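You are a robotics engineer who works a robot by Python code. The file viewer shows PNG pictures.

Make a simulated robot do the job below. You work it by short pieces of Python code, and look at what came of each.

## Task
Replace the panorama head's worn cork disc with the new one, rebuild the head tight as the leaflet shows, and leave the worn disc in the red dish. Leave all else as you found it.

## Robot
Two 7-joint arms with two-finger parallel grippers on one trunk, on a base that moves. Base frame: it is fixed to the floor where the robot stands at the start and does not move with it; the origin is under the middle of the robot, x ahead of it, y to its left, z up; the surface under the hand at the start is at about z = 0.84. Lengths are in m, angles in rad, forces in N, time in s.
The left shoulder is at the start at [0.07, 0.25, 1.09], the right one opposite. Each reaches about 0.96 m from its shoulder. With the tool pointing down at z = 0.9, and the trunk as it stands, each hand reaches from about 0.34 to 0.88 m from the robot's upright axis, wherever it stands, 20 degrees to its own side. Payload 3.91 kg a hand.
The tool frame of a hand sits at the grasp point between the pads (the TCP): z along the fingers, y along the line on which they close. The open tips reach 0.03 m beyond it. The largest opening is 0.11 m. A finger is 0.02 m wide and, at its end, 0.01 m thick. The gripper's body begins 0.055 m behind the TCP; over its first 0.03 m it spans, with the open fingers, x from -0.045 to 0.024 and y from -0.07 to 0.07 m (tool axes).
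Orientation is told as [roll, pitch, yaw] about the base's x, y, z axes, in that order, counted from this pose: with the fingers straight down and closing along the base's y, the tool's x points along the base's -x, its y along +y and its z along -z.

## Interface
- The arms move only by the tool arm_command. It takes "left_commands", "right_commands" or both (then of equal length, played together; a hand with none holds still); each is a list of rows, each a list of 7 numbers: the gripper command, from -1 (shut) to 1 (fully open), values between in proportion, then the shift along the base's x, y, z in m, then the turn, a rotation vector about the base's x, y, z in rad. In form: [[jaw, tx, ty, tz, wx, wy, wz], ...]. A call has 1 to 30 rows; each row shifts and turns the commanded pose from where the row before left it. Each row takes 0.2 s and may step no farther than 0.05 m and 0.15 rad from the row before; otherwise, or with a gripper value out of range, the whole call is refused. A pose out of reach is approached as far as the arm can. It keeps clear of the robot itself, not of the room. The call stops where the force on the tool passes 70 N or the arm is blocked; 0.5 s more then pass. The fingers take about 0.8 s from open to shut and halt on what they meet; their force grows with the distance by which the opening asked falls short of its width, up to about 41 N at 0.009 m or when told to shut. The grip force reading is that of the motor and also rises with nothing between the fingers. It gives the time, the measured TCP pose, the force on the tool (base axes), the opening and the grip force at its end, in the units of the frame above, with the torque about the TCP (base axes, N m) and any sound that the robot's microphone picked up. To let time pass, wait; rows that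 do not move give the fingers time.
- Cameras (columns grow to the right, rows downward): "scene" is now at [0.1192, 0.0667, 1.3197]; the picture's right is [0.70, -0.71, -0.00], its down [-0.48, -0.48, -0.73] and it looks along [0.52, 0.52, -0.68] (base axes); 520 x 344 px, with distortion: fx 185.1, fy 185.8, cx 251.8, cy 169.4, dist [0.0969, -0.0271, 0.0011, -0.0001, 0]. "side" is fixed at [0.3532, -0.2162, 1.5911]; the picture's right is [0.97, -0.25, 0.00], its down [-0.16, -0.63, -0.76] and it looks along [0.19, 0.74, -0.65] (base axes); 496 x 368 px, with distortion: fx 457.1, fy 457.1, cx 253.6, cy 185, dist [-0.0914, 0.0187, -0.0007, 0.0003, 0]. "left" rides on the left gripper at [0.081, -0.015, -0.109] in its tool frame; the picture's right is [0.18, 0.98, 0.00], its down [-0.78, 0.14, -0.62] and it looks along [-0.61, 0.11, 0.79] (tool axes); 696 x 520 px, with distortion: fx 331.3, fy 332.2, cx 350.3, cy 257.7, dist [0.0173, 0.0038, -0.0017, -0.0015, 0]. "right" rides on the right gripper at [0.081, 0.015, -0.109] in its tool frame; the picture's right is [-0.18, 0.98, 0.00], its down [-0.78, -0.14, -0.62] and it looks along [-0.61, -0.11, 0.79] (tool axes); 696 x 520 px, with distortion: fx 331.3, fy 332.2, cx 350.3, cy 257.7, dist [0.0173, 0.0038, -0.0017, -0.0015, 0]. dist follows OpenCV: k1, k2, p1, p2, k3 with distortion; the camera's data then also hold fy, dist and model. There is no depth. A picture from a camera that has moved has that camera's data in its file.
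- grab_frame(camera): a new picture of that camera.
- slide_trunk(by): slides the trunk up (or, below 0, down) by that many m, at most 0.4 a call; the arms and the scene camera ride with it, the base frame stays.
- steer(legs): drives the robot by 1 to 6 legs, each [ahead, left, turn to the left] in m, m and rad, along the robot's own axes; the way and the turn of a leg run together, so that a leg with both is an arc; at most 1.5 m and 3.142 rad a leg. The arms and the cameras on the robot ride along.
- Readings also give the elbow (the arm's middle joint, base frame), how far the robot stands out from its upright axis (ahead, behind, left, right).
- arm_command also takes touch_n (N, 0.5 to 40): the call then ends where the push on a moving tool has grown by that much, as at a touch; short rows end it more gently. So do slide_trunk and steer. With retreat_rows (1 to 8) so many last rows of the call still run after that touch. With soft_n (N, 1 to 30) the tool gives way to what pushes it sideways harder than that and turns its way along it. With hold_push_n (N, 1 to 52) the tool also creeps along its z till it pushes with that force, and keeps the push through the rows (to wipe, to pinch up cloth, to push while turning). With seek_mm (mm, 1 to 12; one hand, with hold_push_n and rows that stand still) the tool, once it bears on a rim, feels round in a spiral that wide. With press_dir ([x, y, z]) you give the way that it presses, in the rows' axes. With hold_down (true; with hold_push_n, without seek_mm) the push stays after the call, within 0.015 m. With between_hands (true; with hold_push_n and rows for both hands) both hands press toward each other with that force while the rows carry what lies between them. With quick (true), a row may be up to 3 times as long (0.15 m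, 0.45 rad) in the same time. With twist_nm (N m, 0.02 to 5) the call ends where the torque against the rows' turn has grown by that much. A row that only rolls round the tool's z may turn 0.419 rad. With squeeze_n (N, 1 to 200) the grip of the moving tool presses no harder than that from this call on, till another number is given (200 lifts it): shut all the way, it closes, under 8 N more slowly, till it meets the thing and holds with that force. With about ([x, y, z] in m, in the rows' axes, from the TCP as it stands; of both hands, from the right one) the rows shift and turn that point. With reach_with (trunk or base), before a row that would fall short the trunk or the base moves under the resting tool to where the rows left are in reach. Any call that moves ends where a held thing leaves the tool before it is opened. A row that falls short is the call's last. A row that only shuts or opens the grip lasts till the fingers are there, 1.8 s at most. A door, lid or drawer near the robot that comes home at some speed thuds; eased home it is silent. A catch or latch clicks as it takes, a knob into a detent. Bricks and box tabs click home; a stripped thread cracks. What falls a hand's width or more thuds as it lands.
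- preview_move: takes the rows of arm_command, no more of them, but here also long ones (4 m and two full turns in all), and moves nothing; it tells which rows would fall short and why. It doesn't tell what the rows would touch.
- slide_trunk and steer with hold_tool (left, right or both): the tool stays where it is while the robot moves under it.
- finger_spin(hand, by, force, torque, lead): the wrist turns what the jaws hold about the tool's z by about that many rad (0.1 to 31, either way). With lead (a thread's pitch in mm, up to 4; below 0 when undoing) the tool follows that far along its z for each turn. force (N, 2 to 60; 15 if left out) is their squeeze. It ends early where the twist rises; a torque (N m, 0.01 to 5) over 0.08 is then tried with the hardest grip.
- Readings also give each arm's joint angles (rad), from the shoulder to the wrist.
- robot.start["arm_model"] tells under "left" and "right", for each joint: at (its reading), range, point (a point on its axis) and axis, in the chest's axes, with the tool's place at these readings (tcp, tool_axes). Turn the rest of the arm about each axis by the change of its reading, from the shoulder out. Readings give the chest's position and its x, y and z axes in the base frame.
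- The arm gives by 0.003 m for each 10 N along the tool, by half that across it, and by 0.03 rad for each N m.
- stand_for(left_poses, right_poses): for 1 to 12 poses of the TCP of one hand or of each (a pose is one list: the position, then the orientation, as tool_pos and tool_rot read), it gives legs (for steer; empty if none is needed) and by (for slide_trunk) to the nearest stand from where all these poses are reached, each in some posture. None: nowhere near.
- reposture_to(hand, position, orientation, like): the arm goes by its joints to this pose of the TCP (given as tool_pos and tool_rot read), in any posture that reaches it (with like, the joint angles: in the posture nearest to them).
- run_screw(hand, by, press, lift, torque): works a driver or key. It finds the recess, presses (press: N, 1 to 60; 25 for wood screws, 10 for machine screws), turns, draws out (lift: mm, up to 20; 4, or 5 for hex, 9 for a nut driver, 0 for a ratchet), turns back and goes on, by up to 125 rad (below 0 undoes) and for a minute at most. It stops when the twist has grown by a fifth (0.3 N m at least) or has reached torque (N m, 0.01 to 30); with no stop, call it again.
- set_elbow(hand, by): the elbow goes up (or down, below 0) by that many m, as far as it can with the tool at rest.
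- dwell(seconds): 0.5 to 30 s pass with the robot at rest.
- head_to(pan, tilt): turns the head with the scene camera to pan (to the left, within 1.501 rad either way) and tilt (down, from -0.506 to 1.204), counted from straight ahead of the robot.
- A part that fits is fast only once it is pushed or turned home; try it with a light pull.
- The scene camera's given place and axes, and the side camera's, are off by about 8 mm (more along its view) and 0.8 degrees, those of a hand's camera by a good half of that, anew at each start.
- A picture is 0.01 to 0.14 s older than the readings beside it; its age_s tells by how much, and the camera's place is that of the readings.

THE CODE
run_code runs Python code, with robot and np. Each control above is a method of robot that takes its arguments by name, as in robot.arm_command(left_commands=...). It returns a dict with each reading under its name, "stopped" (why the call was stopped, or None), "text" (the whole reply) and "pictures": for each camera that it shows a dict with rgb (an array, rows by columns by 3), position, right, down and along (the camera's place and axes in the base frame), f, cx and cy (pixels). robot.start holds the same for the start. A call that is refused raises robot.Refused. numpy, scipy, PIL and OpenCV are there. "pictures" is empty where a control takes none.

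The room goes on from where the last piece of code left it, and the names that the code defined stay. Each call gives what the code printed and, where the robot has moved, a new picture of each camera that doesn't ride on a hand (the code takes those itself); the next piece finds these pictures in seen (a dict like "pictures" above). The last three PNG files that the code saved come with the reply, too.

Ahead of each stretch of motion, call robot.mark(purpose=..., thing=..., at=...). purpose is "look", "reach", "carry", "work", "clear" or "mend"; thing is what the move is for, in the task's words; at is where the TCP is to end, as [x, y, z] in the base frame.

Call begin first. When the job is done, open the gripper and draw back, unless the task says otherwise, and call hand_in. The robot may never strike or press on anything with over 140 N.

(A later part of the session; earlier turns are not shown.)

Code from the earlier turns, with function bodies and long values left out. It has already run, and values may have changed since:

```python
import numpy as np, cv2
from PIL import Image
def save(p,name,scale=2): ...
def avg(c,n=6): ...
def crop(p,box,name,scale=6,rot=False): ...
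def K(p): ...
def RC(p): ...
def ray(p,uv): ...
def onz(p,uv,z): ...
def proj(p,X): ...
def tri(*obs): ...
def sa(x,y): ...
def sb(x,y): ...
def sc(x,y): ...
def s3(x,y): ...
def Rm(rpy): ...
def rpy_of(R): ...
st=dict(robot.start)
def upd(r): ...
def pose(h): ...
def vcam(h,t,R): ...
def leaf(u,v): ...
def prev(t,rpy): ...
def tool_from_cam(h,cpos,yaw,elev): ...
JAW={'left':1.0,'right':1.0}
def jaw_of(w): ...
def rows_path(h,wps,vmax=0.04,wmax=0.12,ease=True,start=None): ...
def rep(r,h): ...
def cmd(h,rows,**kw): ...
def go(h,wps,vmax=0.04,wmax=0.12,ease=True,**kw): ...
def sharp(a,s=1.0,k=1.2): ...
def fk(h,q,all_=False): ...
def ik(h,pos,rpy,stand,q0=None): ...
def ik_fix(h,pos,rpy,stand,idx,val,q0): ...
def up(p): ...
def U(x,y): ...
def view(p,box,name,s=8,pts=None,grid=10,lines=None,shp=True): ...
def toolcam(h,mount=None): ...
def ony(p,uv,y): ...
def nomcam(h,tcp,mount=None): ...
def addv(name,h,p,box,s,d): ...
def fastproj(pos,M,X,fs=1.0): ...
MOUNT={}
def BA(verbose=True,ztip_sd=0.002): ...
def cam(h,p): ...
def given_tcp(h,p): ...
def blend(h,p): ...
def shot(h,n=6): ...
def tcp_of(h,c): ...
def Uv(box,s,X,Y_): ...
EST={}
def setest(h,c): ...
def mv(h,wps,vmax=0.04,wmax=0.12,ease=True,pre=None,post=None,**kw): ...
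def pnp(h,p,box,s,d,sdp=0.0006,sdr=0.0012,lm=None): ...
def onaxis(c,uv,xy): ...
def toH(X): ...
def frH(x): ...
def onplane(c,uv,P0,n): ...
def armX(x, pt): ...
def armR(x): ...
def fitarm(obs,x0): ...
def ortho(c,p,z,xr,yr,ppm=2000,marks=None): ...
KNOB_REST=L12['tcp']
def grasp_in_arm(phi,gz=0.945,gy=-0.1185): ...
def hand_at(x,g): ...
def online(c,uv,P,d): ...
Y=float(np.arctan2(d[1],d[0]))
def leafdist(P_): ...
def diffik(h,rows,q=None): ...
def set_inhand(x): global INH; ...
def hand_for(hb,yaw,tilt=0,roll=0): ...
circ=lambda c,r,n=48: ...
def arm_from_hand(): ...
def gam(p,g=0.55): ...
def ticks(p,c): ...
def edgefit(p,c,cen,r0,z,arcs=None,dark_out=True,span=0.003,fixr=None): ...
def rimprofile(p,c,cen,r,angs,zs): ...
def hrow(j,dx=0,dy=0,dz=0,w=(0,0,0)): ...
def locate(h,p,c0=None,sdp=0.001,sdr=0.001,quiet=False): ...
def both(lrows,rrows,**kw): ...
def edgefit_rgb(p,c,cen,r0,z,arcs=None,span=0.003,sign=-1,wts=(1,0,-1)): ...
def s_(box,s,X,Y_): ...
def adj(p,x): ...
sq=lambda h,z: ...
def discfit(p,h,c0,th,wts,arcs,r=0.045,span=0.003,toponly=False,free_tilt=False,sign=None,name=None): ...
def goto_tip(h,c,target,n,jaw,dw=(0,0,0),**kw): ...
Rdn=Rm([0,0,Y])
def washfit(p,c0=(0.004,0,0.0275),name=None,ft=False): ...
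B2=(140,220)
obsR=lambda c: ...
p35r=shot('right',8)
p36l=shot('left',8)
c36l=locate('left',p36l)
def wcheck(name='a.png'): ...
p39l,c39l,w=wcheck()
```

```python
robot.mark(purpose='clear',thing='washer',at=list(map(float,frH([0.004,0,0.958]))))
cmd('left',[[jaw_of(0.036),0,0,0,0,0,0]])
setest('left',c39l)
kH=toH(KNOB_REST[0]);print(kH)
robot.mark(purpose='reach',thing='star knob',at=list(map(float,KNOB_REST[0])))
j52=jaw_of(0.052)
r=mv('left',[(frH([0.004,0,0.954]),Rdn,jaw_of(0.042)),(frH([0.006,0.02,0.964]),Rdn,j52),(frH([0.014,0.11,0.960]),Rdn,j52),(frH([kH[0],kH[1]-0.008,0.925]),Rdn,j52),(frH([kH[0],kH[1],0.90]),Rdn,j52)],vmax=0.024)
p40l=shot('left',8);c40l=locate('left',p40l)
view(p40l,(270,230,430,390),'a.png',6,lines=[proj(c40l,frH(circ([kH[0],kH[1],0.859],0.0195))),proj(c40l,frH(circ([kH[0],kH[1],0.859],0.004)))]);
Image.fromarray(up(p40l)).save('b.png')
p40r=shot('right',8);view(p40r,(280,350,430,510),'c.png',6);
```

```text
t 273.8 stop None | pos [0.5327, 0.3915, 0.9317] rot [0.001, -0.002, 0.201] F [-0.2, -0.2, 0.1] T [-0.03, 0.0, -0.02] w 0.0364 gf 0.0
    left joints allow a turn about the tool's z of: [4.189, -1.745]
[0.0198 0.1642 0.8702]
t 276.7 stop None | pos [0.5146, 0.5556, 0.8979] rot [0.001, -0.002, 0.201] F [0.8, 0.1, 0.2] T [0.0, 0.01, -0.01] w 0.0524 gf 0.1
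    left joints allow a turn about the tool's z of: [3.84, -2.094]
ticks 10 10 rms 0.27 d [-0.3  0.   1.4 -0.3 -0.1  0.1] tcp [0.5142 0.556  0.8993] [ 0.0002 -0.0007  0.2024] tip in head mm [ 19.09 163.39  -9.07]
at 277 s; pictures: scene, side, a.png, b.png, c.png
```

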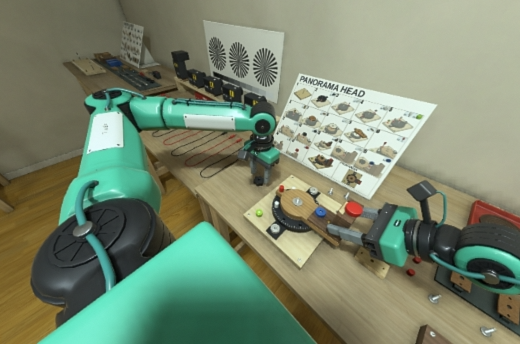

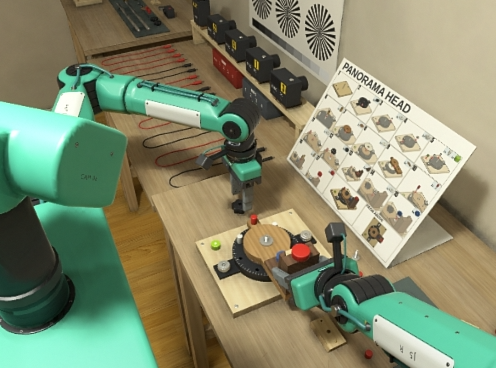

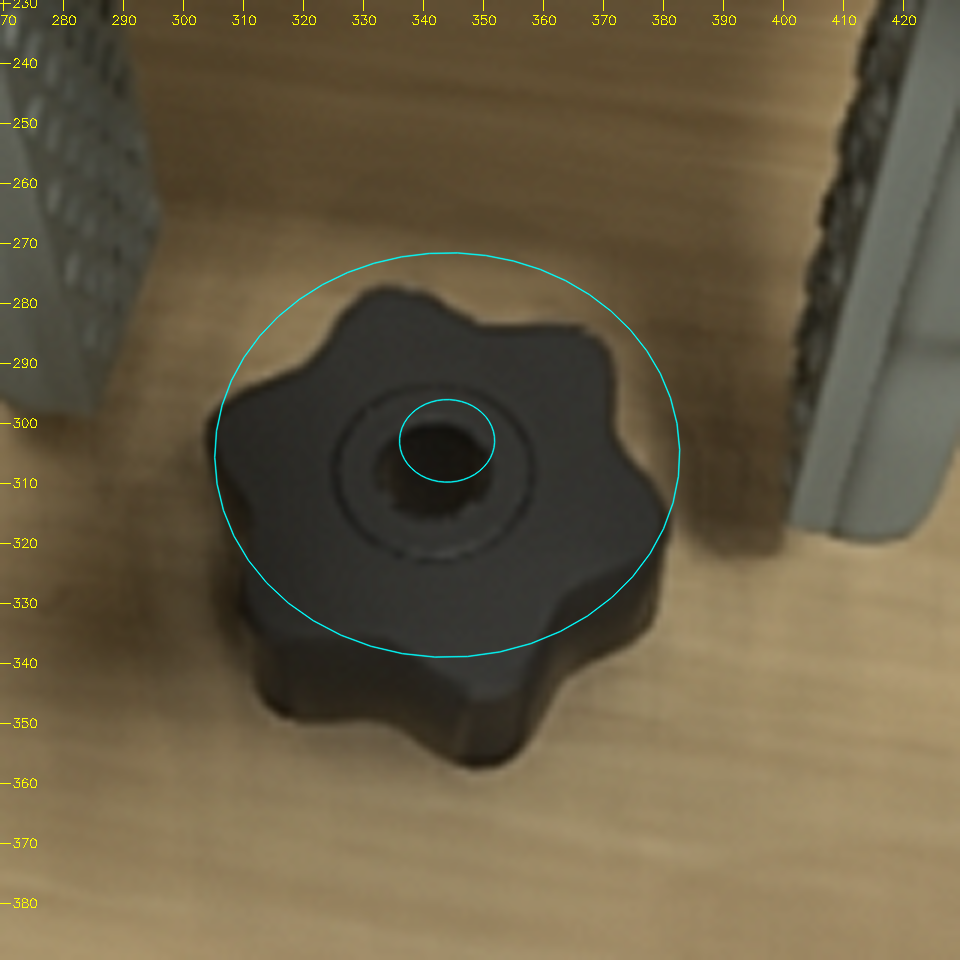

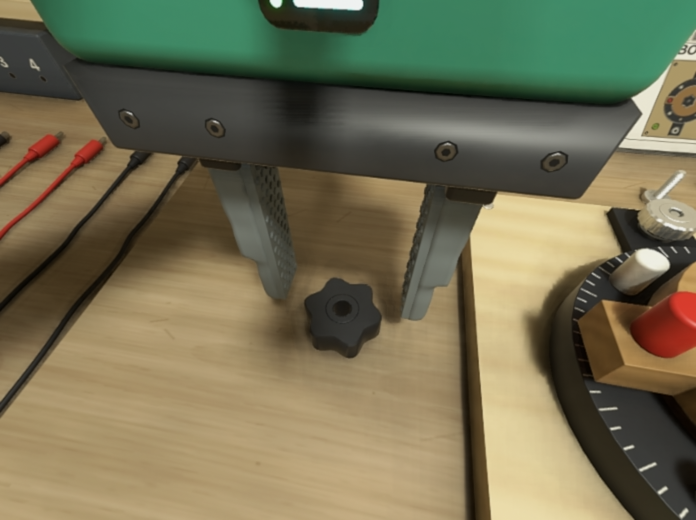

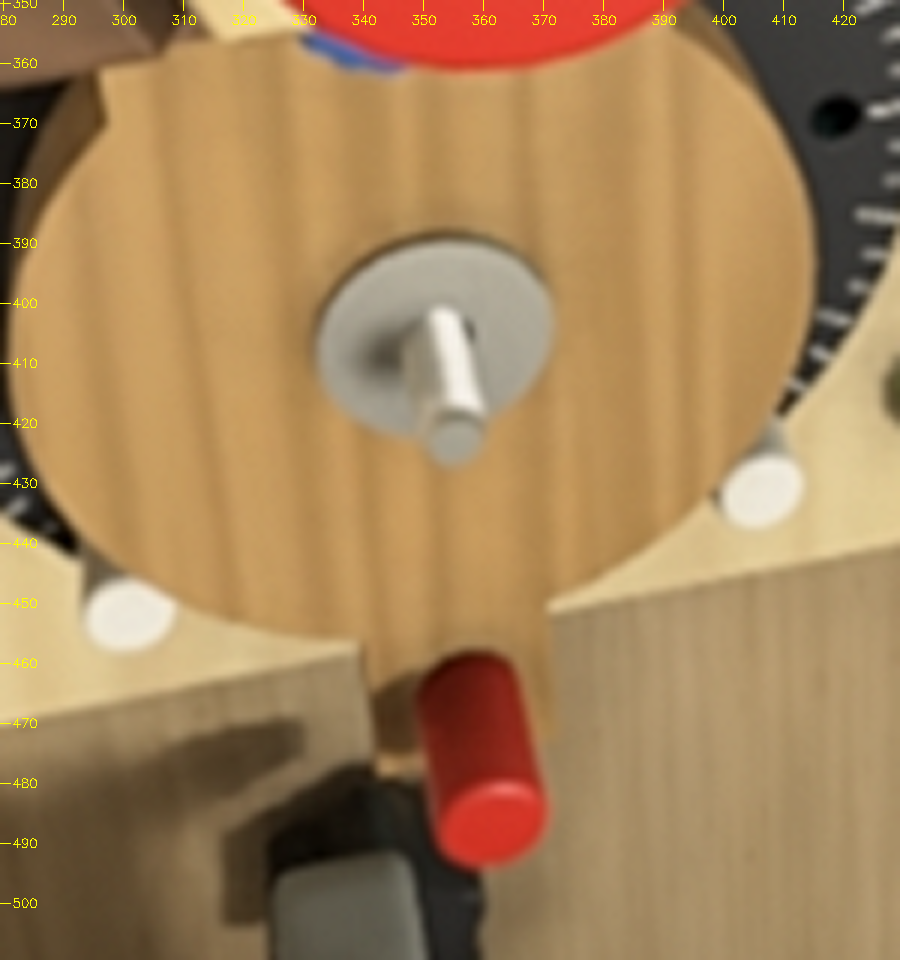

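```python
BK=(270,230)
for z in (0.858,0.859,0.860):
    print(z,toH(onz(c40l,Uv(BK,6,434,471),z)),edgefit(p40l,c40l,toH(onz(c40l,Uv(BK,6,434,471),z)),0.0082,z,dark_out=True,span=0.001))
lobes=[(205,428),(378,288),(597,333),(668,527),(483,697)]
L=np.array([toH(onz(c40l,Uv(BK,6,*q),0.859)) for q in lobes]);cen=toH(onz(c40l,Uv(BK,6,434,471),0.859))
print(np.linalg.norm((L-cen)[:,:2],axis=1),np.degrees(np.arctan2((L-cen)[:,1],(L-cen)[:,0])))
view(p36l,(70,260,170,340),'a.png',10,lines=[proj(c36l,frH(circ(cen,0.0087))),proj(c36l,frH(circ(cen,0.0195)))]);
```

```text
0.858 [0.0172 0.1649 0.858 ] (array([ 17.23, 164.88,   7.79]), np.float64(0.08))
0.859 [0.0167 0.1648 0.859 ] (array([ 16.67, 164.76,   7.74]), np.float64(0.05))
0.86 [0.0161 0.1646 0.86  ] (array([ 16.1 , 164.65,   7.69]), np.float64(0.08))
[0.0198 0.0193 0.0197 0.0198 0.0202] [  88.0687   25.5568  -35.6547  -95.0398 -158.6921]
at 277 s; pictures: a.png
```

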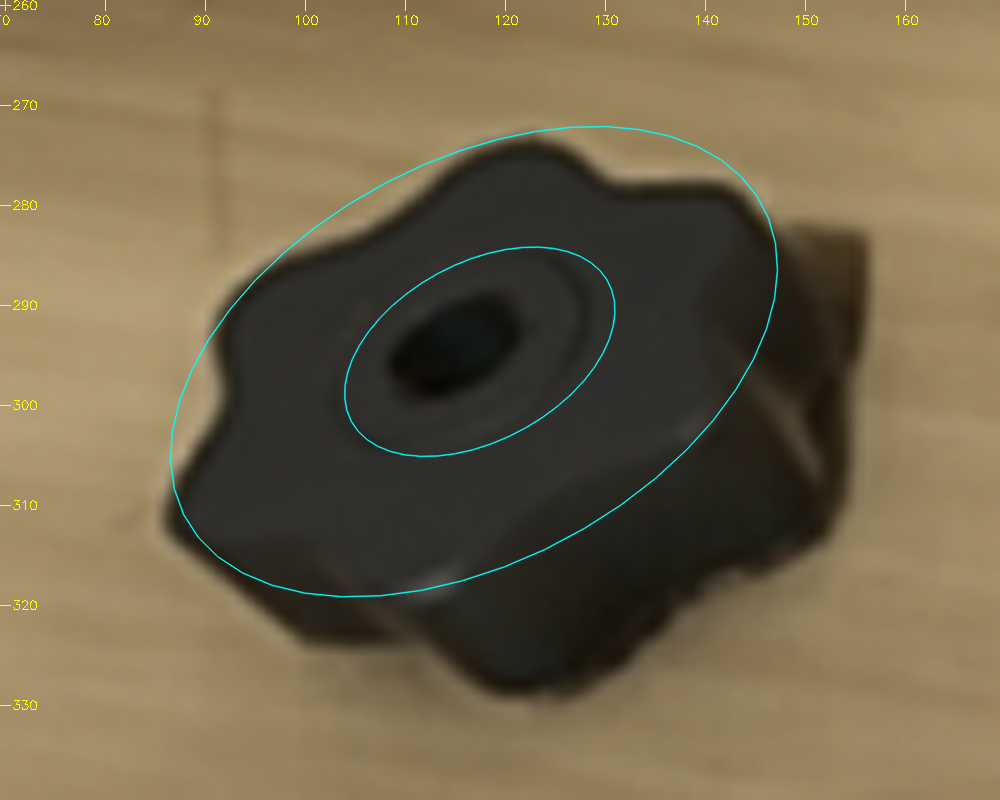

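```python
print(st['fingers rolled'],st['strokes'])
robot.mark(purpose='reach',thing='star knob',at=list(map(float,frH([0.0163,0.1647,0.8725]))))
goto_tip('left',c40l,(16.6,164.5,-35.5),4,j52,dw=(0,0,-0.08))
p41l=shot('left',8);c41l=cam('left',p41l)
def knobfit(p,zt=0.0125,name=None,x0=(0,0)):
    tc_=toolcam('left',MOUNT['left']);pos=np.array(tc_['position']);M=RC(tc_)
    g=cv2.GaussianBlur(p['rgb'].astype(np.float32).mean(2),(0,0),0.6)
    def score(x):
        v=0
        for r0,wt in ((0.0078,1),(0.0069,-.5),(0.0087,-.5)):
            uv=fastproj(pos,M,circ([x[0],x[1],zt],r0*x[2],60)).astype(np.float32);v+=wt*np.clip(cv2.remap(g,uv[None,:,0],uv[None,:,1],cv2.INTER_LINEAR),0,90).mean()
        return v
    best=min(((score((a,b,1)),a,b) for a in np.arange(-.005,.005,.0003)+x0[0] for b in np.arange(-.003,.003,.0003)+x0[1]))
    from scipy.optimize import minimize
    s=minimize(lambda y:score((y[0]/1000,y[1]/1000,y[2])),[best[1]*1000,best[2]*1000,1],method='Nelder-Mead',options=dict(initial_simplex=np.array([best[1]*1000,best[2]*1000,1])+np.vstack([np.zeros(3),np.diag([.3,.3,.03])])))
    x=s.x;print('knob in tool mm',x.round(2),round(s.fun,2))
    if name: view(p,(280,220,410,350),name,7,lines=[fastproj(pos,M,circ([x[0]/1000,x[1]/1000,zt],rr)) for rr in (0.0078*x[2],0.0197)])
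    return np.array([x[0]/1000,x[1]/1000,zt])
knobfit(p41l,zt=p41l['tcp'][0][2]-0.86,name='a.png');print(p41l['tcp'][0])
```

```text
-16.93 6
t 278.0 stop None | pos [0.5126, 0.5575, 0.8722] rot [0.0, 0.002, 0.129] F [-0.4, -0.1, -0.6] T [-0.01, 0.0, -0.01] w 0.0524 gf 0.1
    left joints allow a turn about the tool's z of: [3.665, -2.269]
knob in tool mm [ 1.43 -0.52  1.03] -4.01
[0.5128 0.5573 0.8725]
at 278 s; pictures: scene, side, a.png
```

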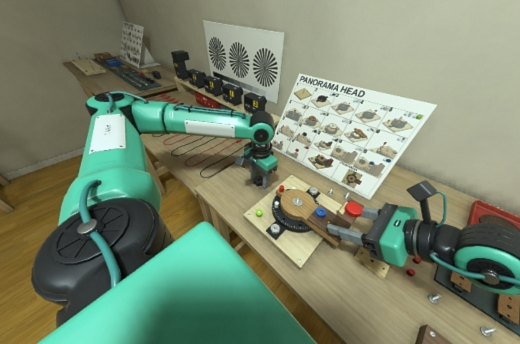

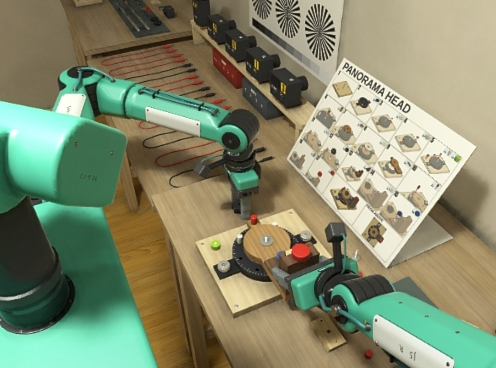

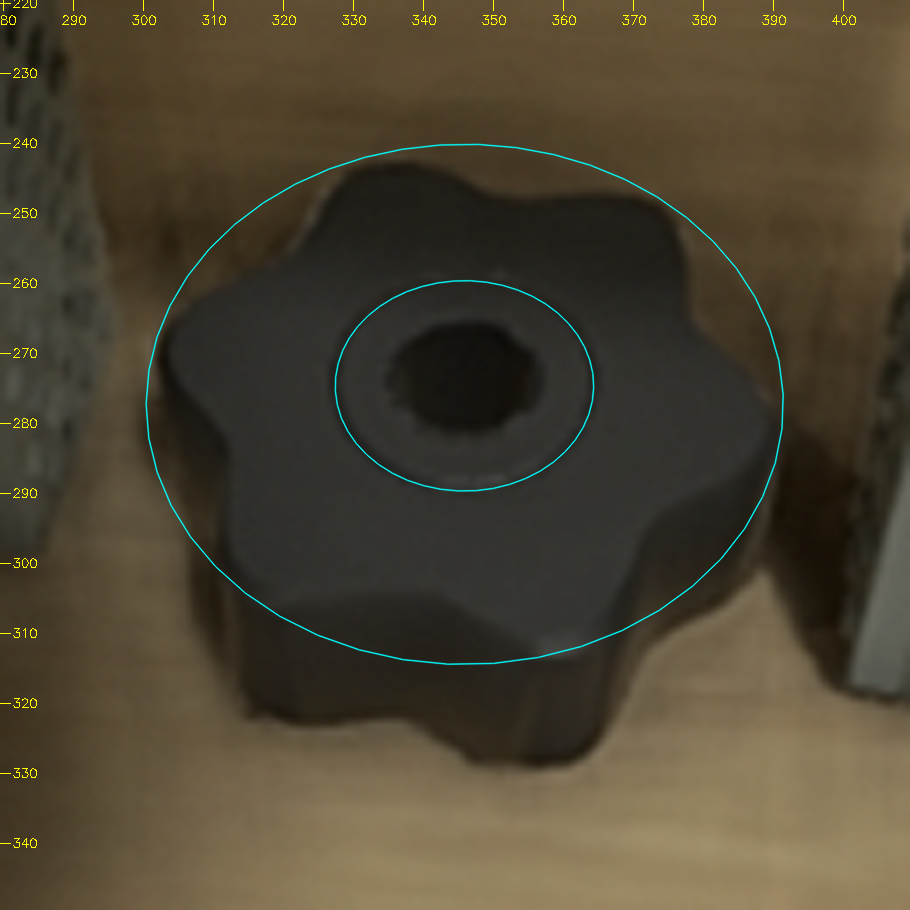

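```python
cmd('left',[hrow(jaw_of(0.046),-0.001,-0.0002,0),[-1,0,0,0,0,0,0]],squeeze_n=15)
p42l=shot('left',8);kt=knobfit(p42l,zt=p42l['tcp'][0][2]-0.86,name='a.png');print(p42l['tcp'][0])
```

```text
t 280.1 stop None | pos [0.511, 0.5575, 0.8725] rot [0.001, -0.002, 0.13] F [0.2, -0.3, -0.2] T [0.01, 0.0, -0.01] w 0.0353 gf 12.3
    left joints allow a turn about the tool's z of: [3.665, -2.094]
knob in tool mm [0.28 0.04 1.03] -3.69
[0.5118 0.5578 0.8723]
at 280 s; pictures: scene, side, a.png
```

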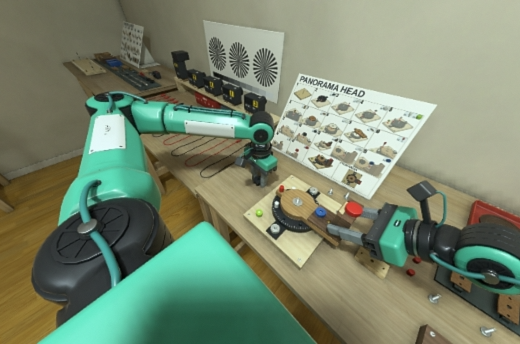

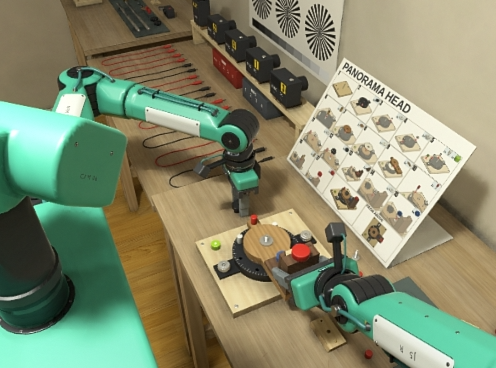

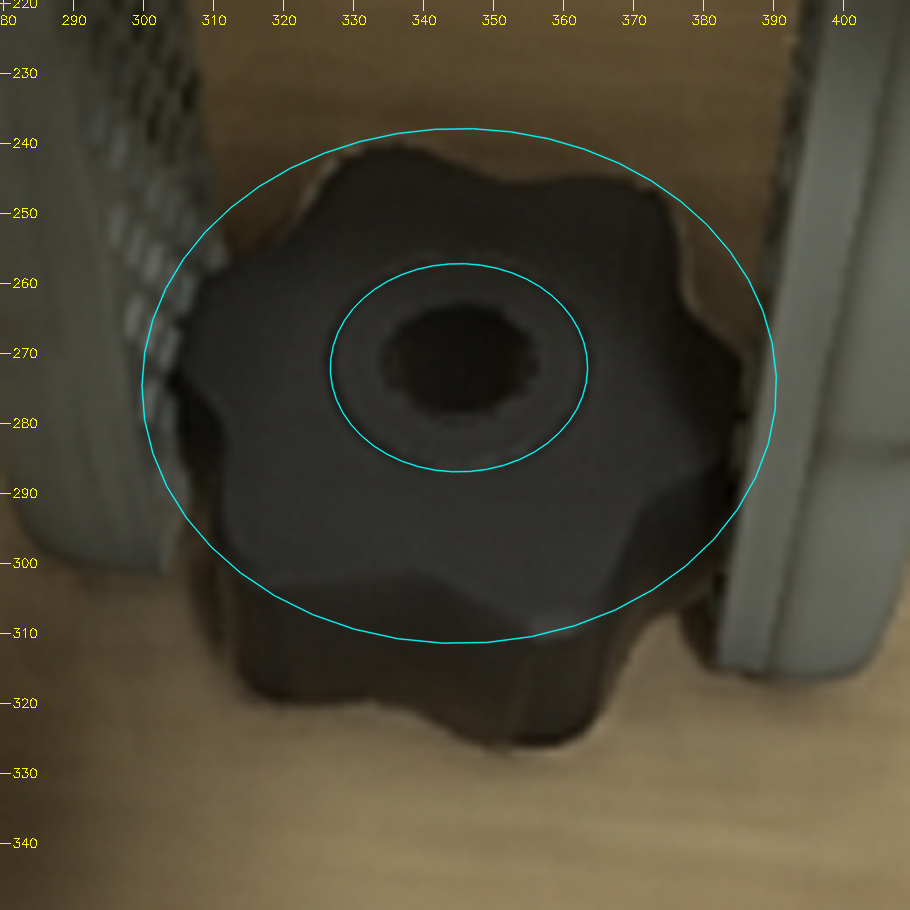

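```python
KB=0.0323
EST['left']=p42l['tcp']
robot.mark(purpose='carry',thing='star knob onto the stud',at=list(map(float,frH([0,0,0.918+KB]))))
Rk=Rm([0,0,Y+0.0])
r=mv('left',[(frH([0.016,0.160,0.925]),None,-1),(frH([0.012,0.125,0.965]),None,-1),(frH([0.002,0.02,0.967]),Rk,-1),(frH([0.0002,0.001,0.918+KB+0.006]),Rk,-1)],vmax=0.024)
def kcheck(name='a.png'):
    p=shot('left',8);c=locate('left',p);k=knobfit(p,zt=0.0123,name=name);t,r_=tcp_of('left',c);w=toH(t+Rm(r_)@np.array([k[0],k[1],KB]))*1000;print('knob bottom centre',w.round(2));return p,c,w
p43l,c43l,w=kcheck()
p43r=shot('right',8);view(p43r,(280,350,430,510),'c.png',6);
```

```text
t 282.7 stop None | pos [0.5291, 0.3925, 0.9534] rot [0.002, 0.005, 0.197] F [0.8, -0.6, 0.4] T [0.05, 0.0, -0.02] w 0.0353 gf 12.4
    left joints allow a turn about the tool's z of: [4.189, -1.745]
ticks 25 25 rms 0.27 d [-0.8  0.2  0.3 -0.2  0.1  0.9] tcp [0.5281 0.3927 0.9544] [0.001  0.0059 0.1976] tip in head mm [-0.52  0.69 46.  ]
knob in tool mm [0.17 0.09 1.03] -3.56
knob bottom centre [ -0.69   0.81 922.1 ]
at 283 s; pictures: scene, side, a.png, c.png
```

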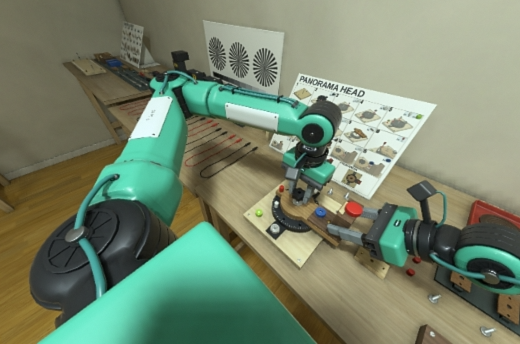

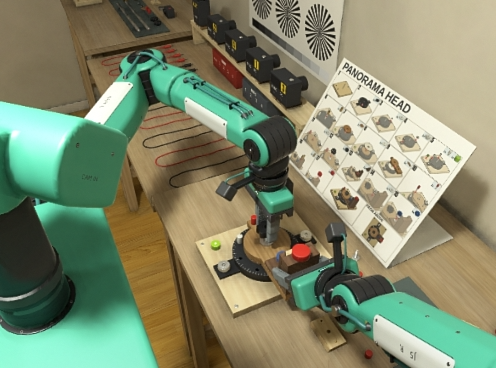

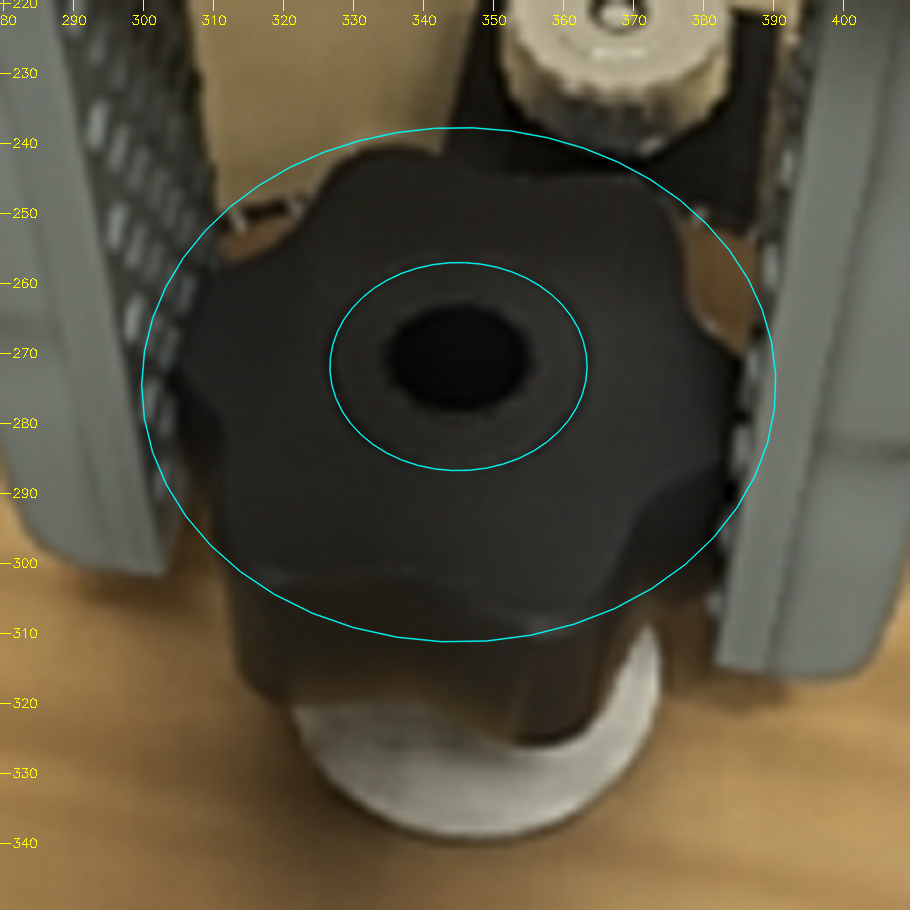

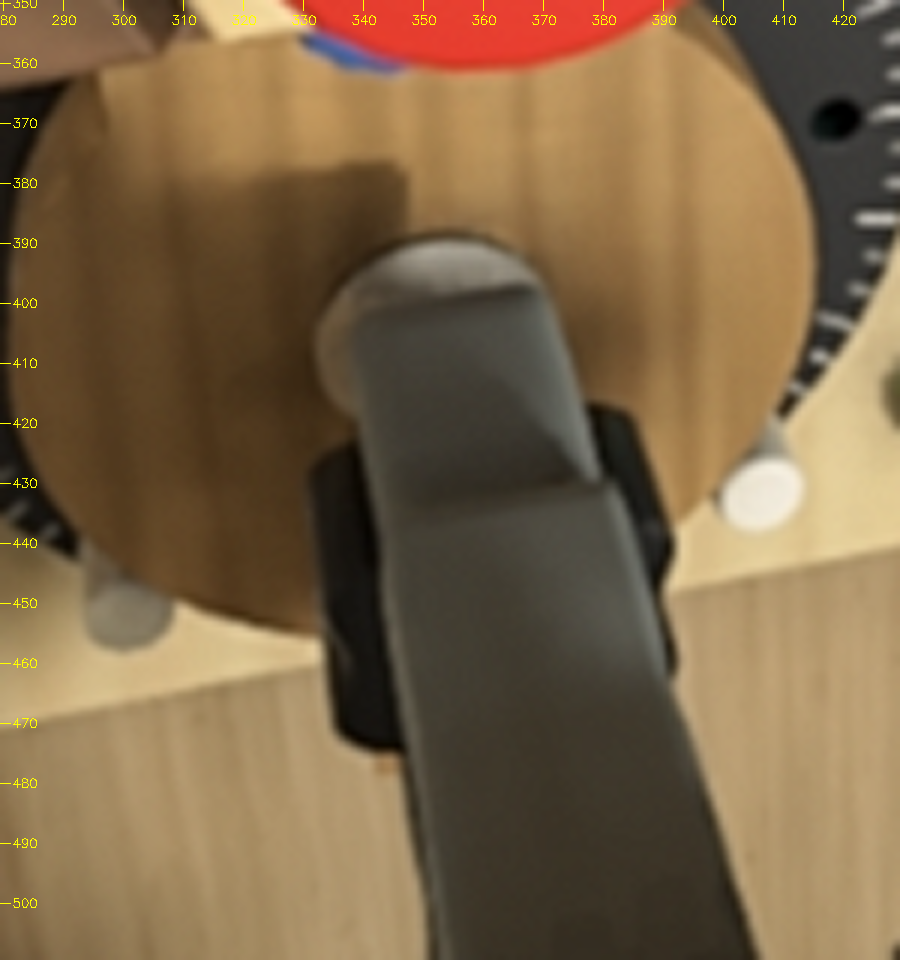

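```python
cmd('left',[hrow(-1,0.0003,-0.0003,-0.0015,(0,-0.001,0)),hrow(-1,0.0001,-0.0002,-0.0015,(0,-0.001,0))],touch_n=2.5)
p44l,c44l,w=kcheck()
```

```text
t 283.3 stop None | pos [0.5282, 0.3934, 0.9527] rot [0.0, 0.005, 0.197] F [0.6, 0.4, -0.9] T [-0.02, -0.01, -0.04] w 0.0353 gf 12.0
    left joints allow a turn about the tool's z of: [4.189, -1.745]
ticks 25 27 rms 0.21 d [-0.4 -0.2 -0.1 -0.2  0.   0.1] tcp [0.5283 0.3926 0.9526] [-0.0002  0.0048  0.1971] tip in head mm [-0.31  0.54 44.22]
knob in tool mm [0.18 0.06 1.03] -3.5
knob bottom centre [ -0.48   0.6  920.3 ]
at 283 s; pictures: scene, side, a.png
```

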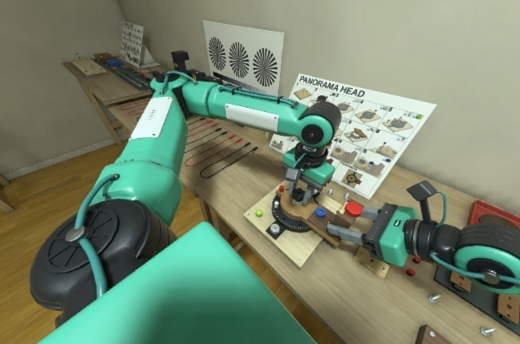

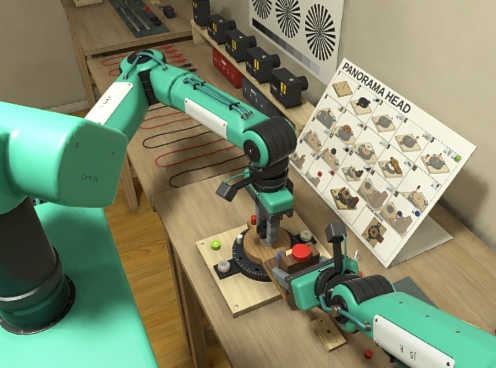

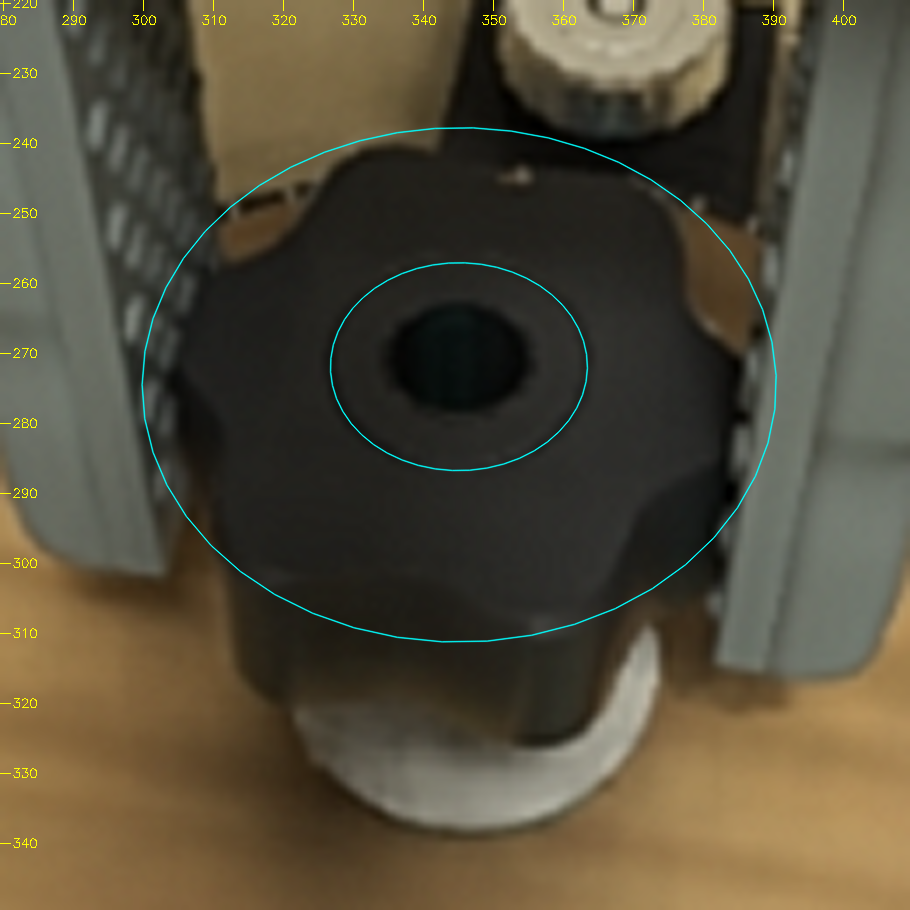

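```python
cmd('left',[hrow(-1,0.0003,-0.0004,-0.0012),hrow(-1,0,0,-0.0014),hrow(-1,0,0,-0.0015),hrow(-1,0,0,-0.002),hrow(-1,0,0,-0.002),hrow(-1,0,0,-0.002),hrow(-1,0,0,-0.002),hrow(-1,0,0,-0.002)],touch_n=3)
p45l,c45l,w=kcheck()
```

```text
t 285.6 stop stopped in row 8 (left hand): the force on the tool changed by as much as was asked; the commanded pose now lies on the row's line, as far along as the tool got | pos [0.5276, 0.3923, 0.9399] rot [0.0, 0.005, 0.197] F [-0.8, -0.8, -0.2] T [0.01, -0.04, 0.0] w 0.0353 gf 12.2
    left joints allow a turn about the tool's z of: [4.189, -1.745] / stopped in row 8 (left hand): the force on the tool changed by as much as was asked; the commanded pose now lies on the row's line, as far along as the tool got
ticks 25 27 rms 0.23 d [ 0.1 -0.3  0.3  0.  -0.   0.1] tcp [0.5287 0.3922 0.9405] [-0.0008  0.0052  0.1971] tip in head mm [ 0.    0.02 32.1 ]
knob in tool mm [0.31 0.07 1.02] -3.67
knob bottom centre [ -0.32   0.13 908.2 ]
at 286 s; pictures: scene, side, a.png
```

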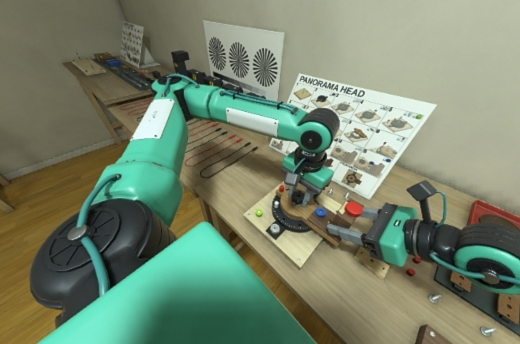

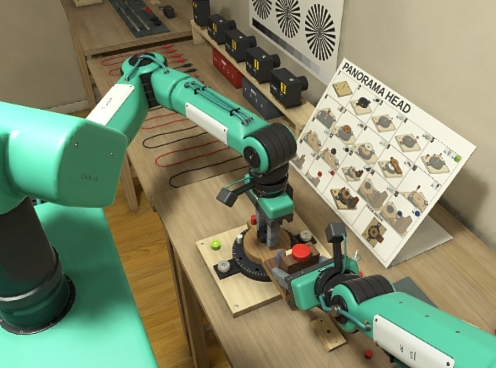

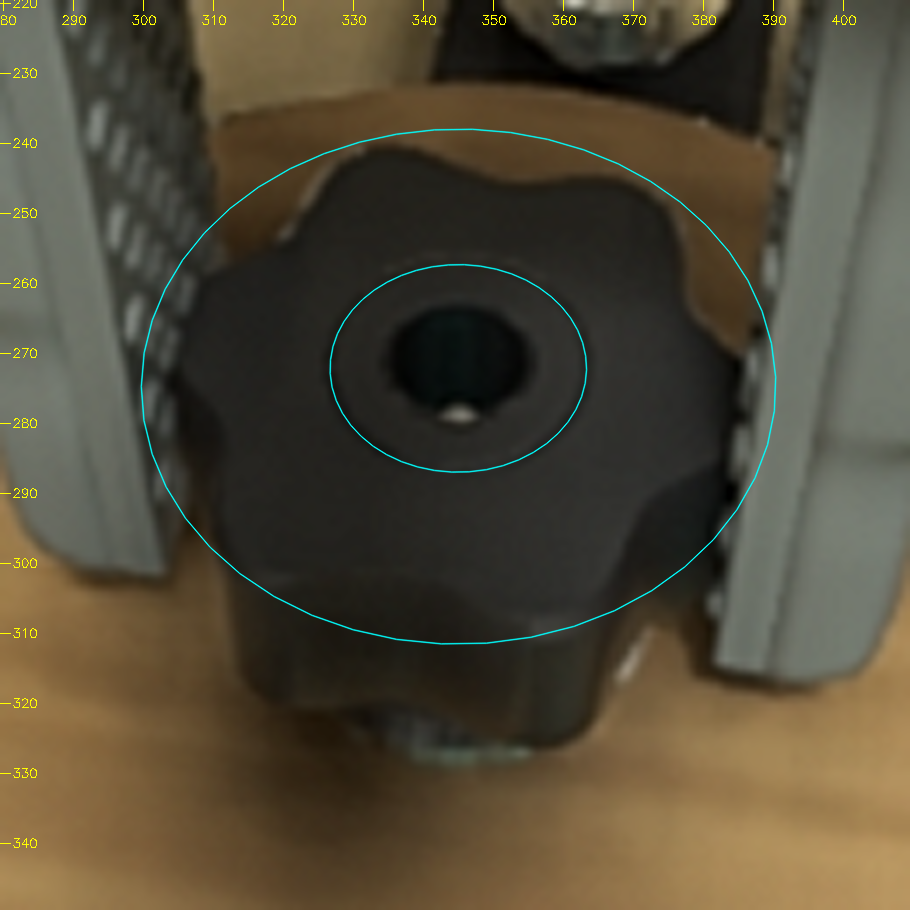

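```python
robot.mark(purpose='work',thing='star knob, screwed down',at=list(map(float,frH([0,0,0.9033+KB]))))
r=upd(robot.finger_spin(hand='left',by=28,force=15,torque=0.08,lead=1.25));print(r['text'])
JAW['left']=jaw_of(r['left_grip_width'])
p46l=shot('left',8);p46r=shot('right',8)
Image.fromarray(up(p46l)).save('a.png');view(p46r,(280,350,430,510),'c.png',6);
```

```text
time: 348.9
left_tool_pos: [0.5284, 0.3922, 0.9374]
left_tool_rot: [-0.011, -0.004, 2.633]
left_force: [0.3, 0.2, 0.4]
left_mean force: [0.33, -0.13, -0.02]
left_wrist_torque: [-0.02, -0.03, 0.0]
left_grip_width: 0.0541
left_gripper_force: 0.0
left_joint angles: [1.185, 0.845, -1.007, 2.258, 1.529, -1.946, -2.522]
left_elbow: [0.3571, 0.6923, 0.9975]
right_tool_pos: [0.556, 0.2663, 0.9501]
right_tool_rot: [0.009, 1.007, -1.356]
right_force: [0.2, -0.5, -1.8]
right_mean force: [-0.08, 0.16, -1.64]
right_wrist_torque: [0.03, -0.07, 0.01]
right_grip_width: 0.0635
right_gripper_force: 40.4
right_joint angles: [2.009, 0.426, -2.155, 2.149, -1.244, 0.033, -0.187]
right_elbow: [0.6263, -0.2083, 1.2381]
trunk travel left (down, up): [-0.527, 0.413]
robot x, y, heading: [0.1436, 0.095, 0.208]
stands out: [0.533, 0.29, 0.62, 0.479]
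chest position: [0.1475, 0.0993, 1.0907]
chest axes: [[0.9791, 0.2034, -0.0037], [-0.2034, 0.9791, -0.0007], [0.0035, 0.0014, 1.0]]
head pan, tilt: [0.778, 0.742]
fingers rolled: 19.548
strokes: 7
at 349 s; pictures: scene, side, a.png, c.png
```

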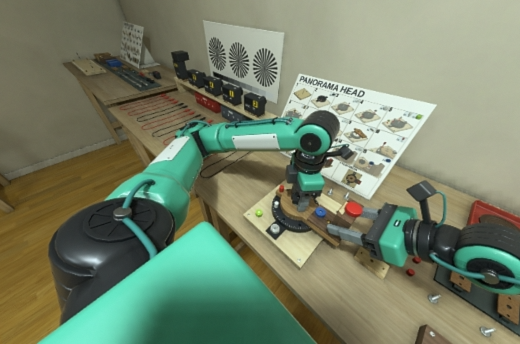

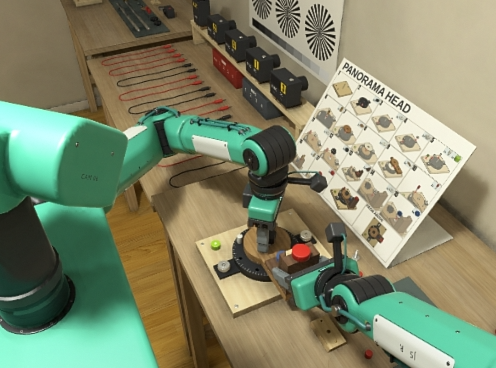

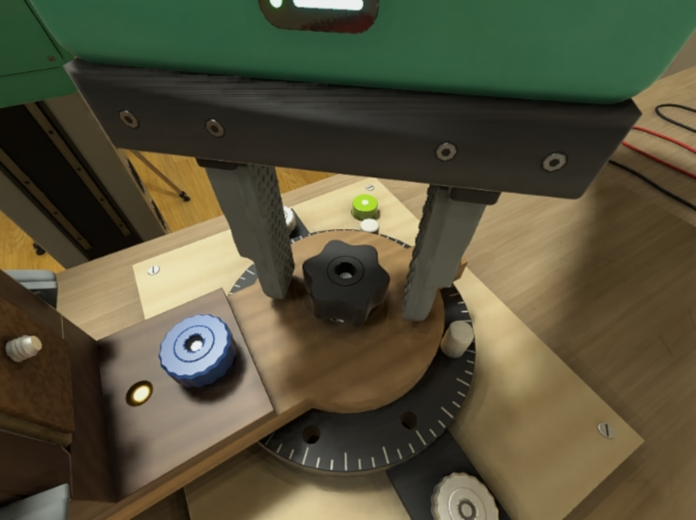

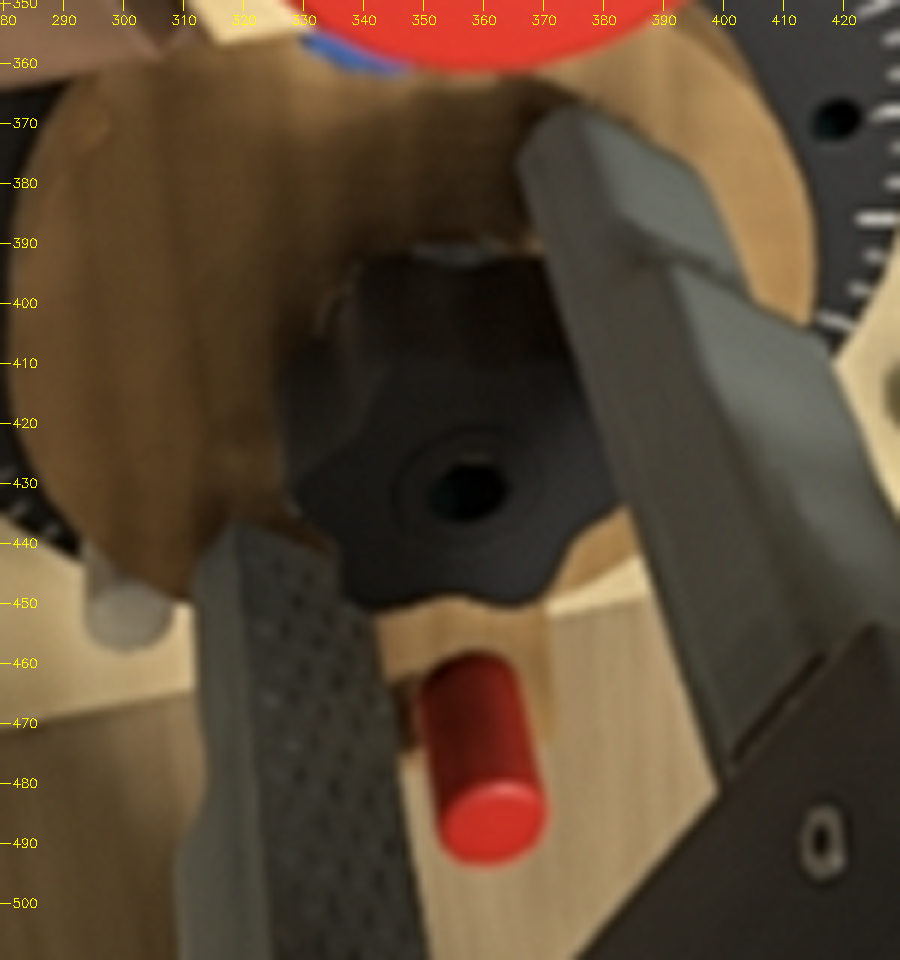

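```python
print(r['stopped']);print({k:v for k,v in r.items() if k not in st or k in('stopped',)})
c46l=locate('left',p46l,sdp=0.002,sdr=0.003)
view(p46l,(280,220,410,350),'a.png',7,lines=[proj(c46l,frH(circ([0,0,0.9235],0.008))),proj(c46l,frH(circ([0,0,0.9235],0.0195)))]);
c46r=pnp('right',p35r,B2,4,{'scrBR':(160,273),'cBR':(69,220),'nutB':(325,739),'scrBL':(368,1001),'cBL':(325,1052),'green':(1225,801),'scrFL':(1297,817),'cFL':(1344,846),'nutF':(1296,566),'h0':(525,703),'h180':(1119,597),'studtip':(866,813),'scrFR':(1326,111),'cFR':(1388,44)},sdp=0.001,sdr=0.003)
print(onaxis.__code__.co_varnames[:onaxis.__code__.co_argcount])
print(toH(tri((c46r,Uv((280,350),6,469,491)),(c46l,Uv((280,220),7,457,350)))[0]))
```

```text
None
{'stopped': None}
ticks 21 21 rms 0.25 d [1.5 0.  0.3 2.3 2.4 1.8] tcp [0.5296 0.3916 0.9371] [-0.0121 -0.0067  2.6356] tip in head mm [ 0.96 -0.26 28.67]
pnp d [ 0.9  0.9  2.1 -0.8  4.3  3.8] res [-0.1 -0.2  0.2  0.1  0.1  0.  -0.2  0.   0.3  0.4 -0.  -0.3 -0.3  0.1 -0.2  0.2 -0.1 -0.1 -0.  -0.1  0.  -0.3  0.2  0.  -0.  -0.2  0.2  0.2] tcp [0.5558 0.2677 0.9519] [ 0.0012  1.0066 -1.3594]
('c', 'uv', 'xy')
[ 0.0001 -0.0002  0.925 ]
at 349 s; pictures: a.png
```

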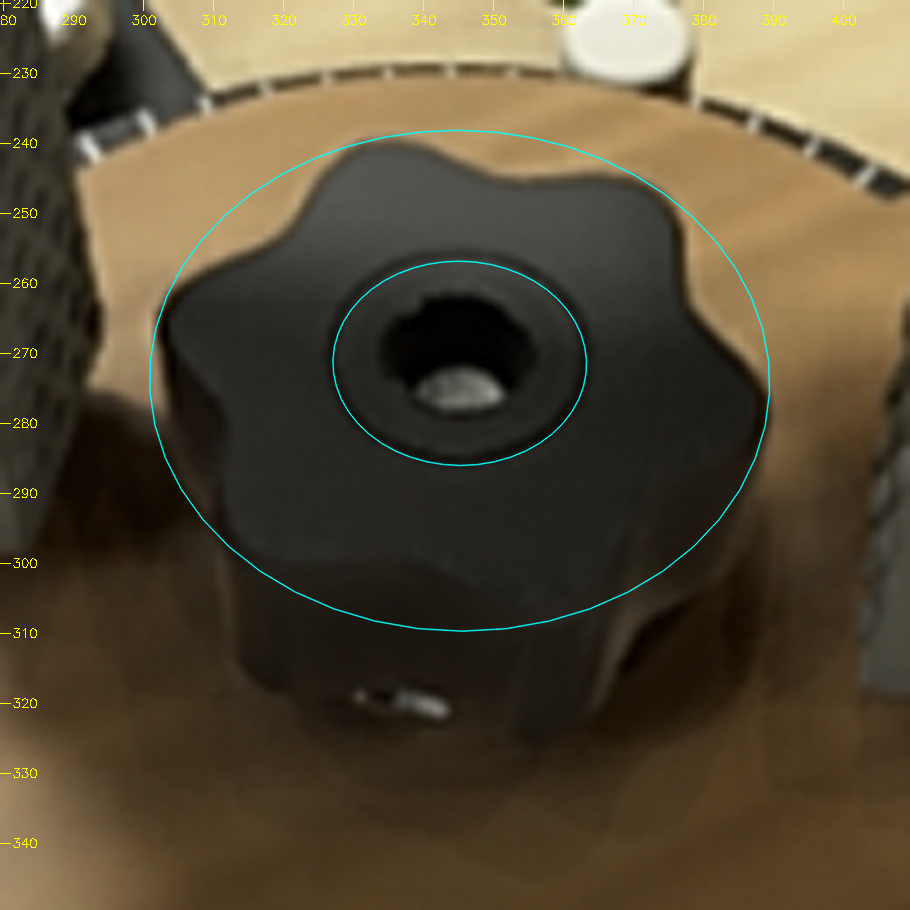

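```python
robot.mark(purpose='work',thing='star knob, tightened',at=list(map(float,frH([0,0,0.9033+KB]))))
r=upd(robot.finger_spin(hand='left',by=14,force=15,torque=0.9,lead=1.25));print(r['text']);print(r['stopped'])
JAW['left']=jaw_of(r['left_grip_width'])
p47l=shot('left',8);p47r=shot('right',8)
Image.fromarray(up(p47l)).save('a.png');view(p47r,(280,350,430,510),'c.png',6);
c47l=locate('left',p47l,sdp=0.002,sdr=0.003)
view(p47l,(280,220,410,350),'b.png',7,lines=[proj(c47l,frH(circ([0,0,0.9231],0.008))),proj(c47l,frH(circ([0,0,0.9231],0.0195)))]);
```

```text
time: 403.3
left_tool_pos: [0.5282, 0.3913, 0.9346]
left_tool_rot: [-0.003, 0.001, -1.502]
left_force: [-0.3, 0.9, 0.5]
left_mean force: [-0.4, 0.16, 0.03]
left_wrist_torque: [-0.03, -0.06, -0.02]
left_grip_width: 0.0539
left_gripper_force: 0.0
left_joint angles: [1.129, 0.829, -0.946, 2.257, 1.515, -1.977, -0.382]
left_elbow: [0.3572, 0.6888, 0.9816]
right_tool_pos: [0.5549, 0.2673, 0.9501]
right_tool_rot: [0.011, 1.007, -1.354]
right_force: [0.0, -0.1, -4.0]
right_mean force: [-0.24, 0.37, -3.16]
right_wrist_torque: [0.08, -0.03, 0.02]
right_grip_width: 0.0635
right_gripper_force: 41.7
right_joint angles: [2.009, 0.424, -2.157, 2.147, -1.244, 0.031, -0.187]
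right_elbow: [0.6263, -0.2083, 1.2381]
trunk travel left (down, up): [-0.527, 0.413]
robot x, y, heading: [0.1437, 0.095, 0.208]
stands out: [0.495, 0.29, 0.617, 0.479]
chest position: [0.1487, 0.0986, 1.0919]
chest axes: [[0.9791, 0.2034, -0.0038], [-0.2034, 0.9791, -0.0007], [0.0036, 0.0015, 1.0]]
head pan, tilt: [0.778, 0.742]
fingers rolled: 6.964
strokes: 6
stopped: the twist at the wrist rose to the torque asked for
the twist at the wrist rose to the torque asked for
ticks 27 32 rms 0.23 d [ 0.2  1.8  1.1 -1.1 -0.9  0.6] tcp [0.5283 0.3933 0.9354] [-0.0023  0.0001 -1.5   ] tip in head mm [-0.05  1.23 27.04]
at 403 s; pictures: scene, side, a.png, c.png, b.png
```

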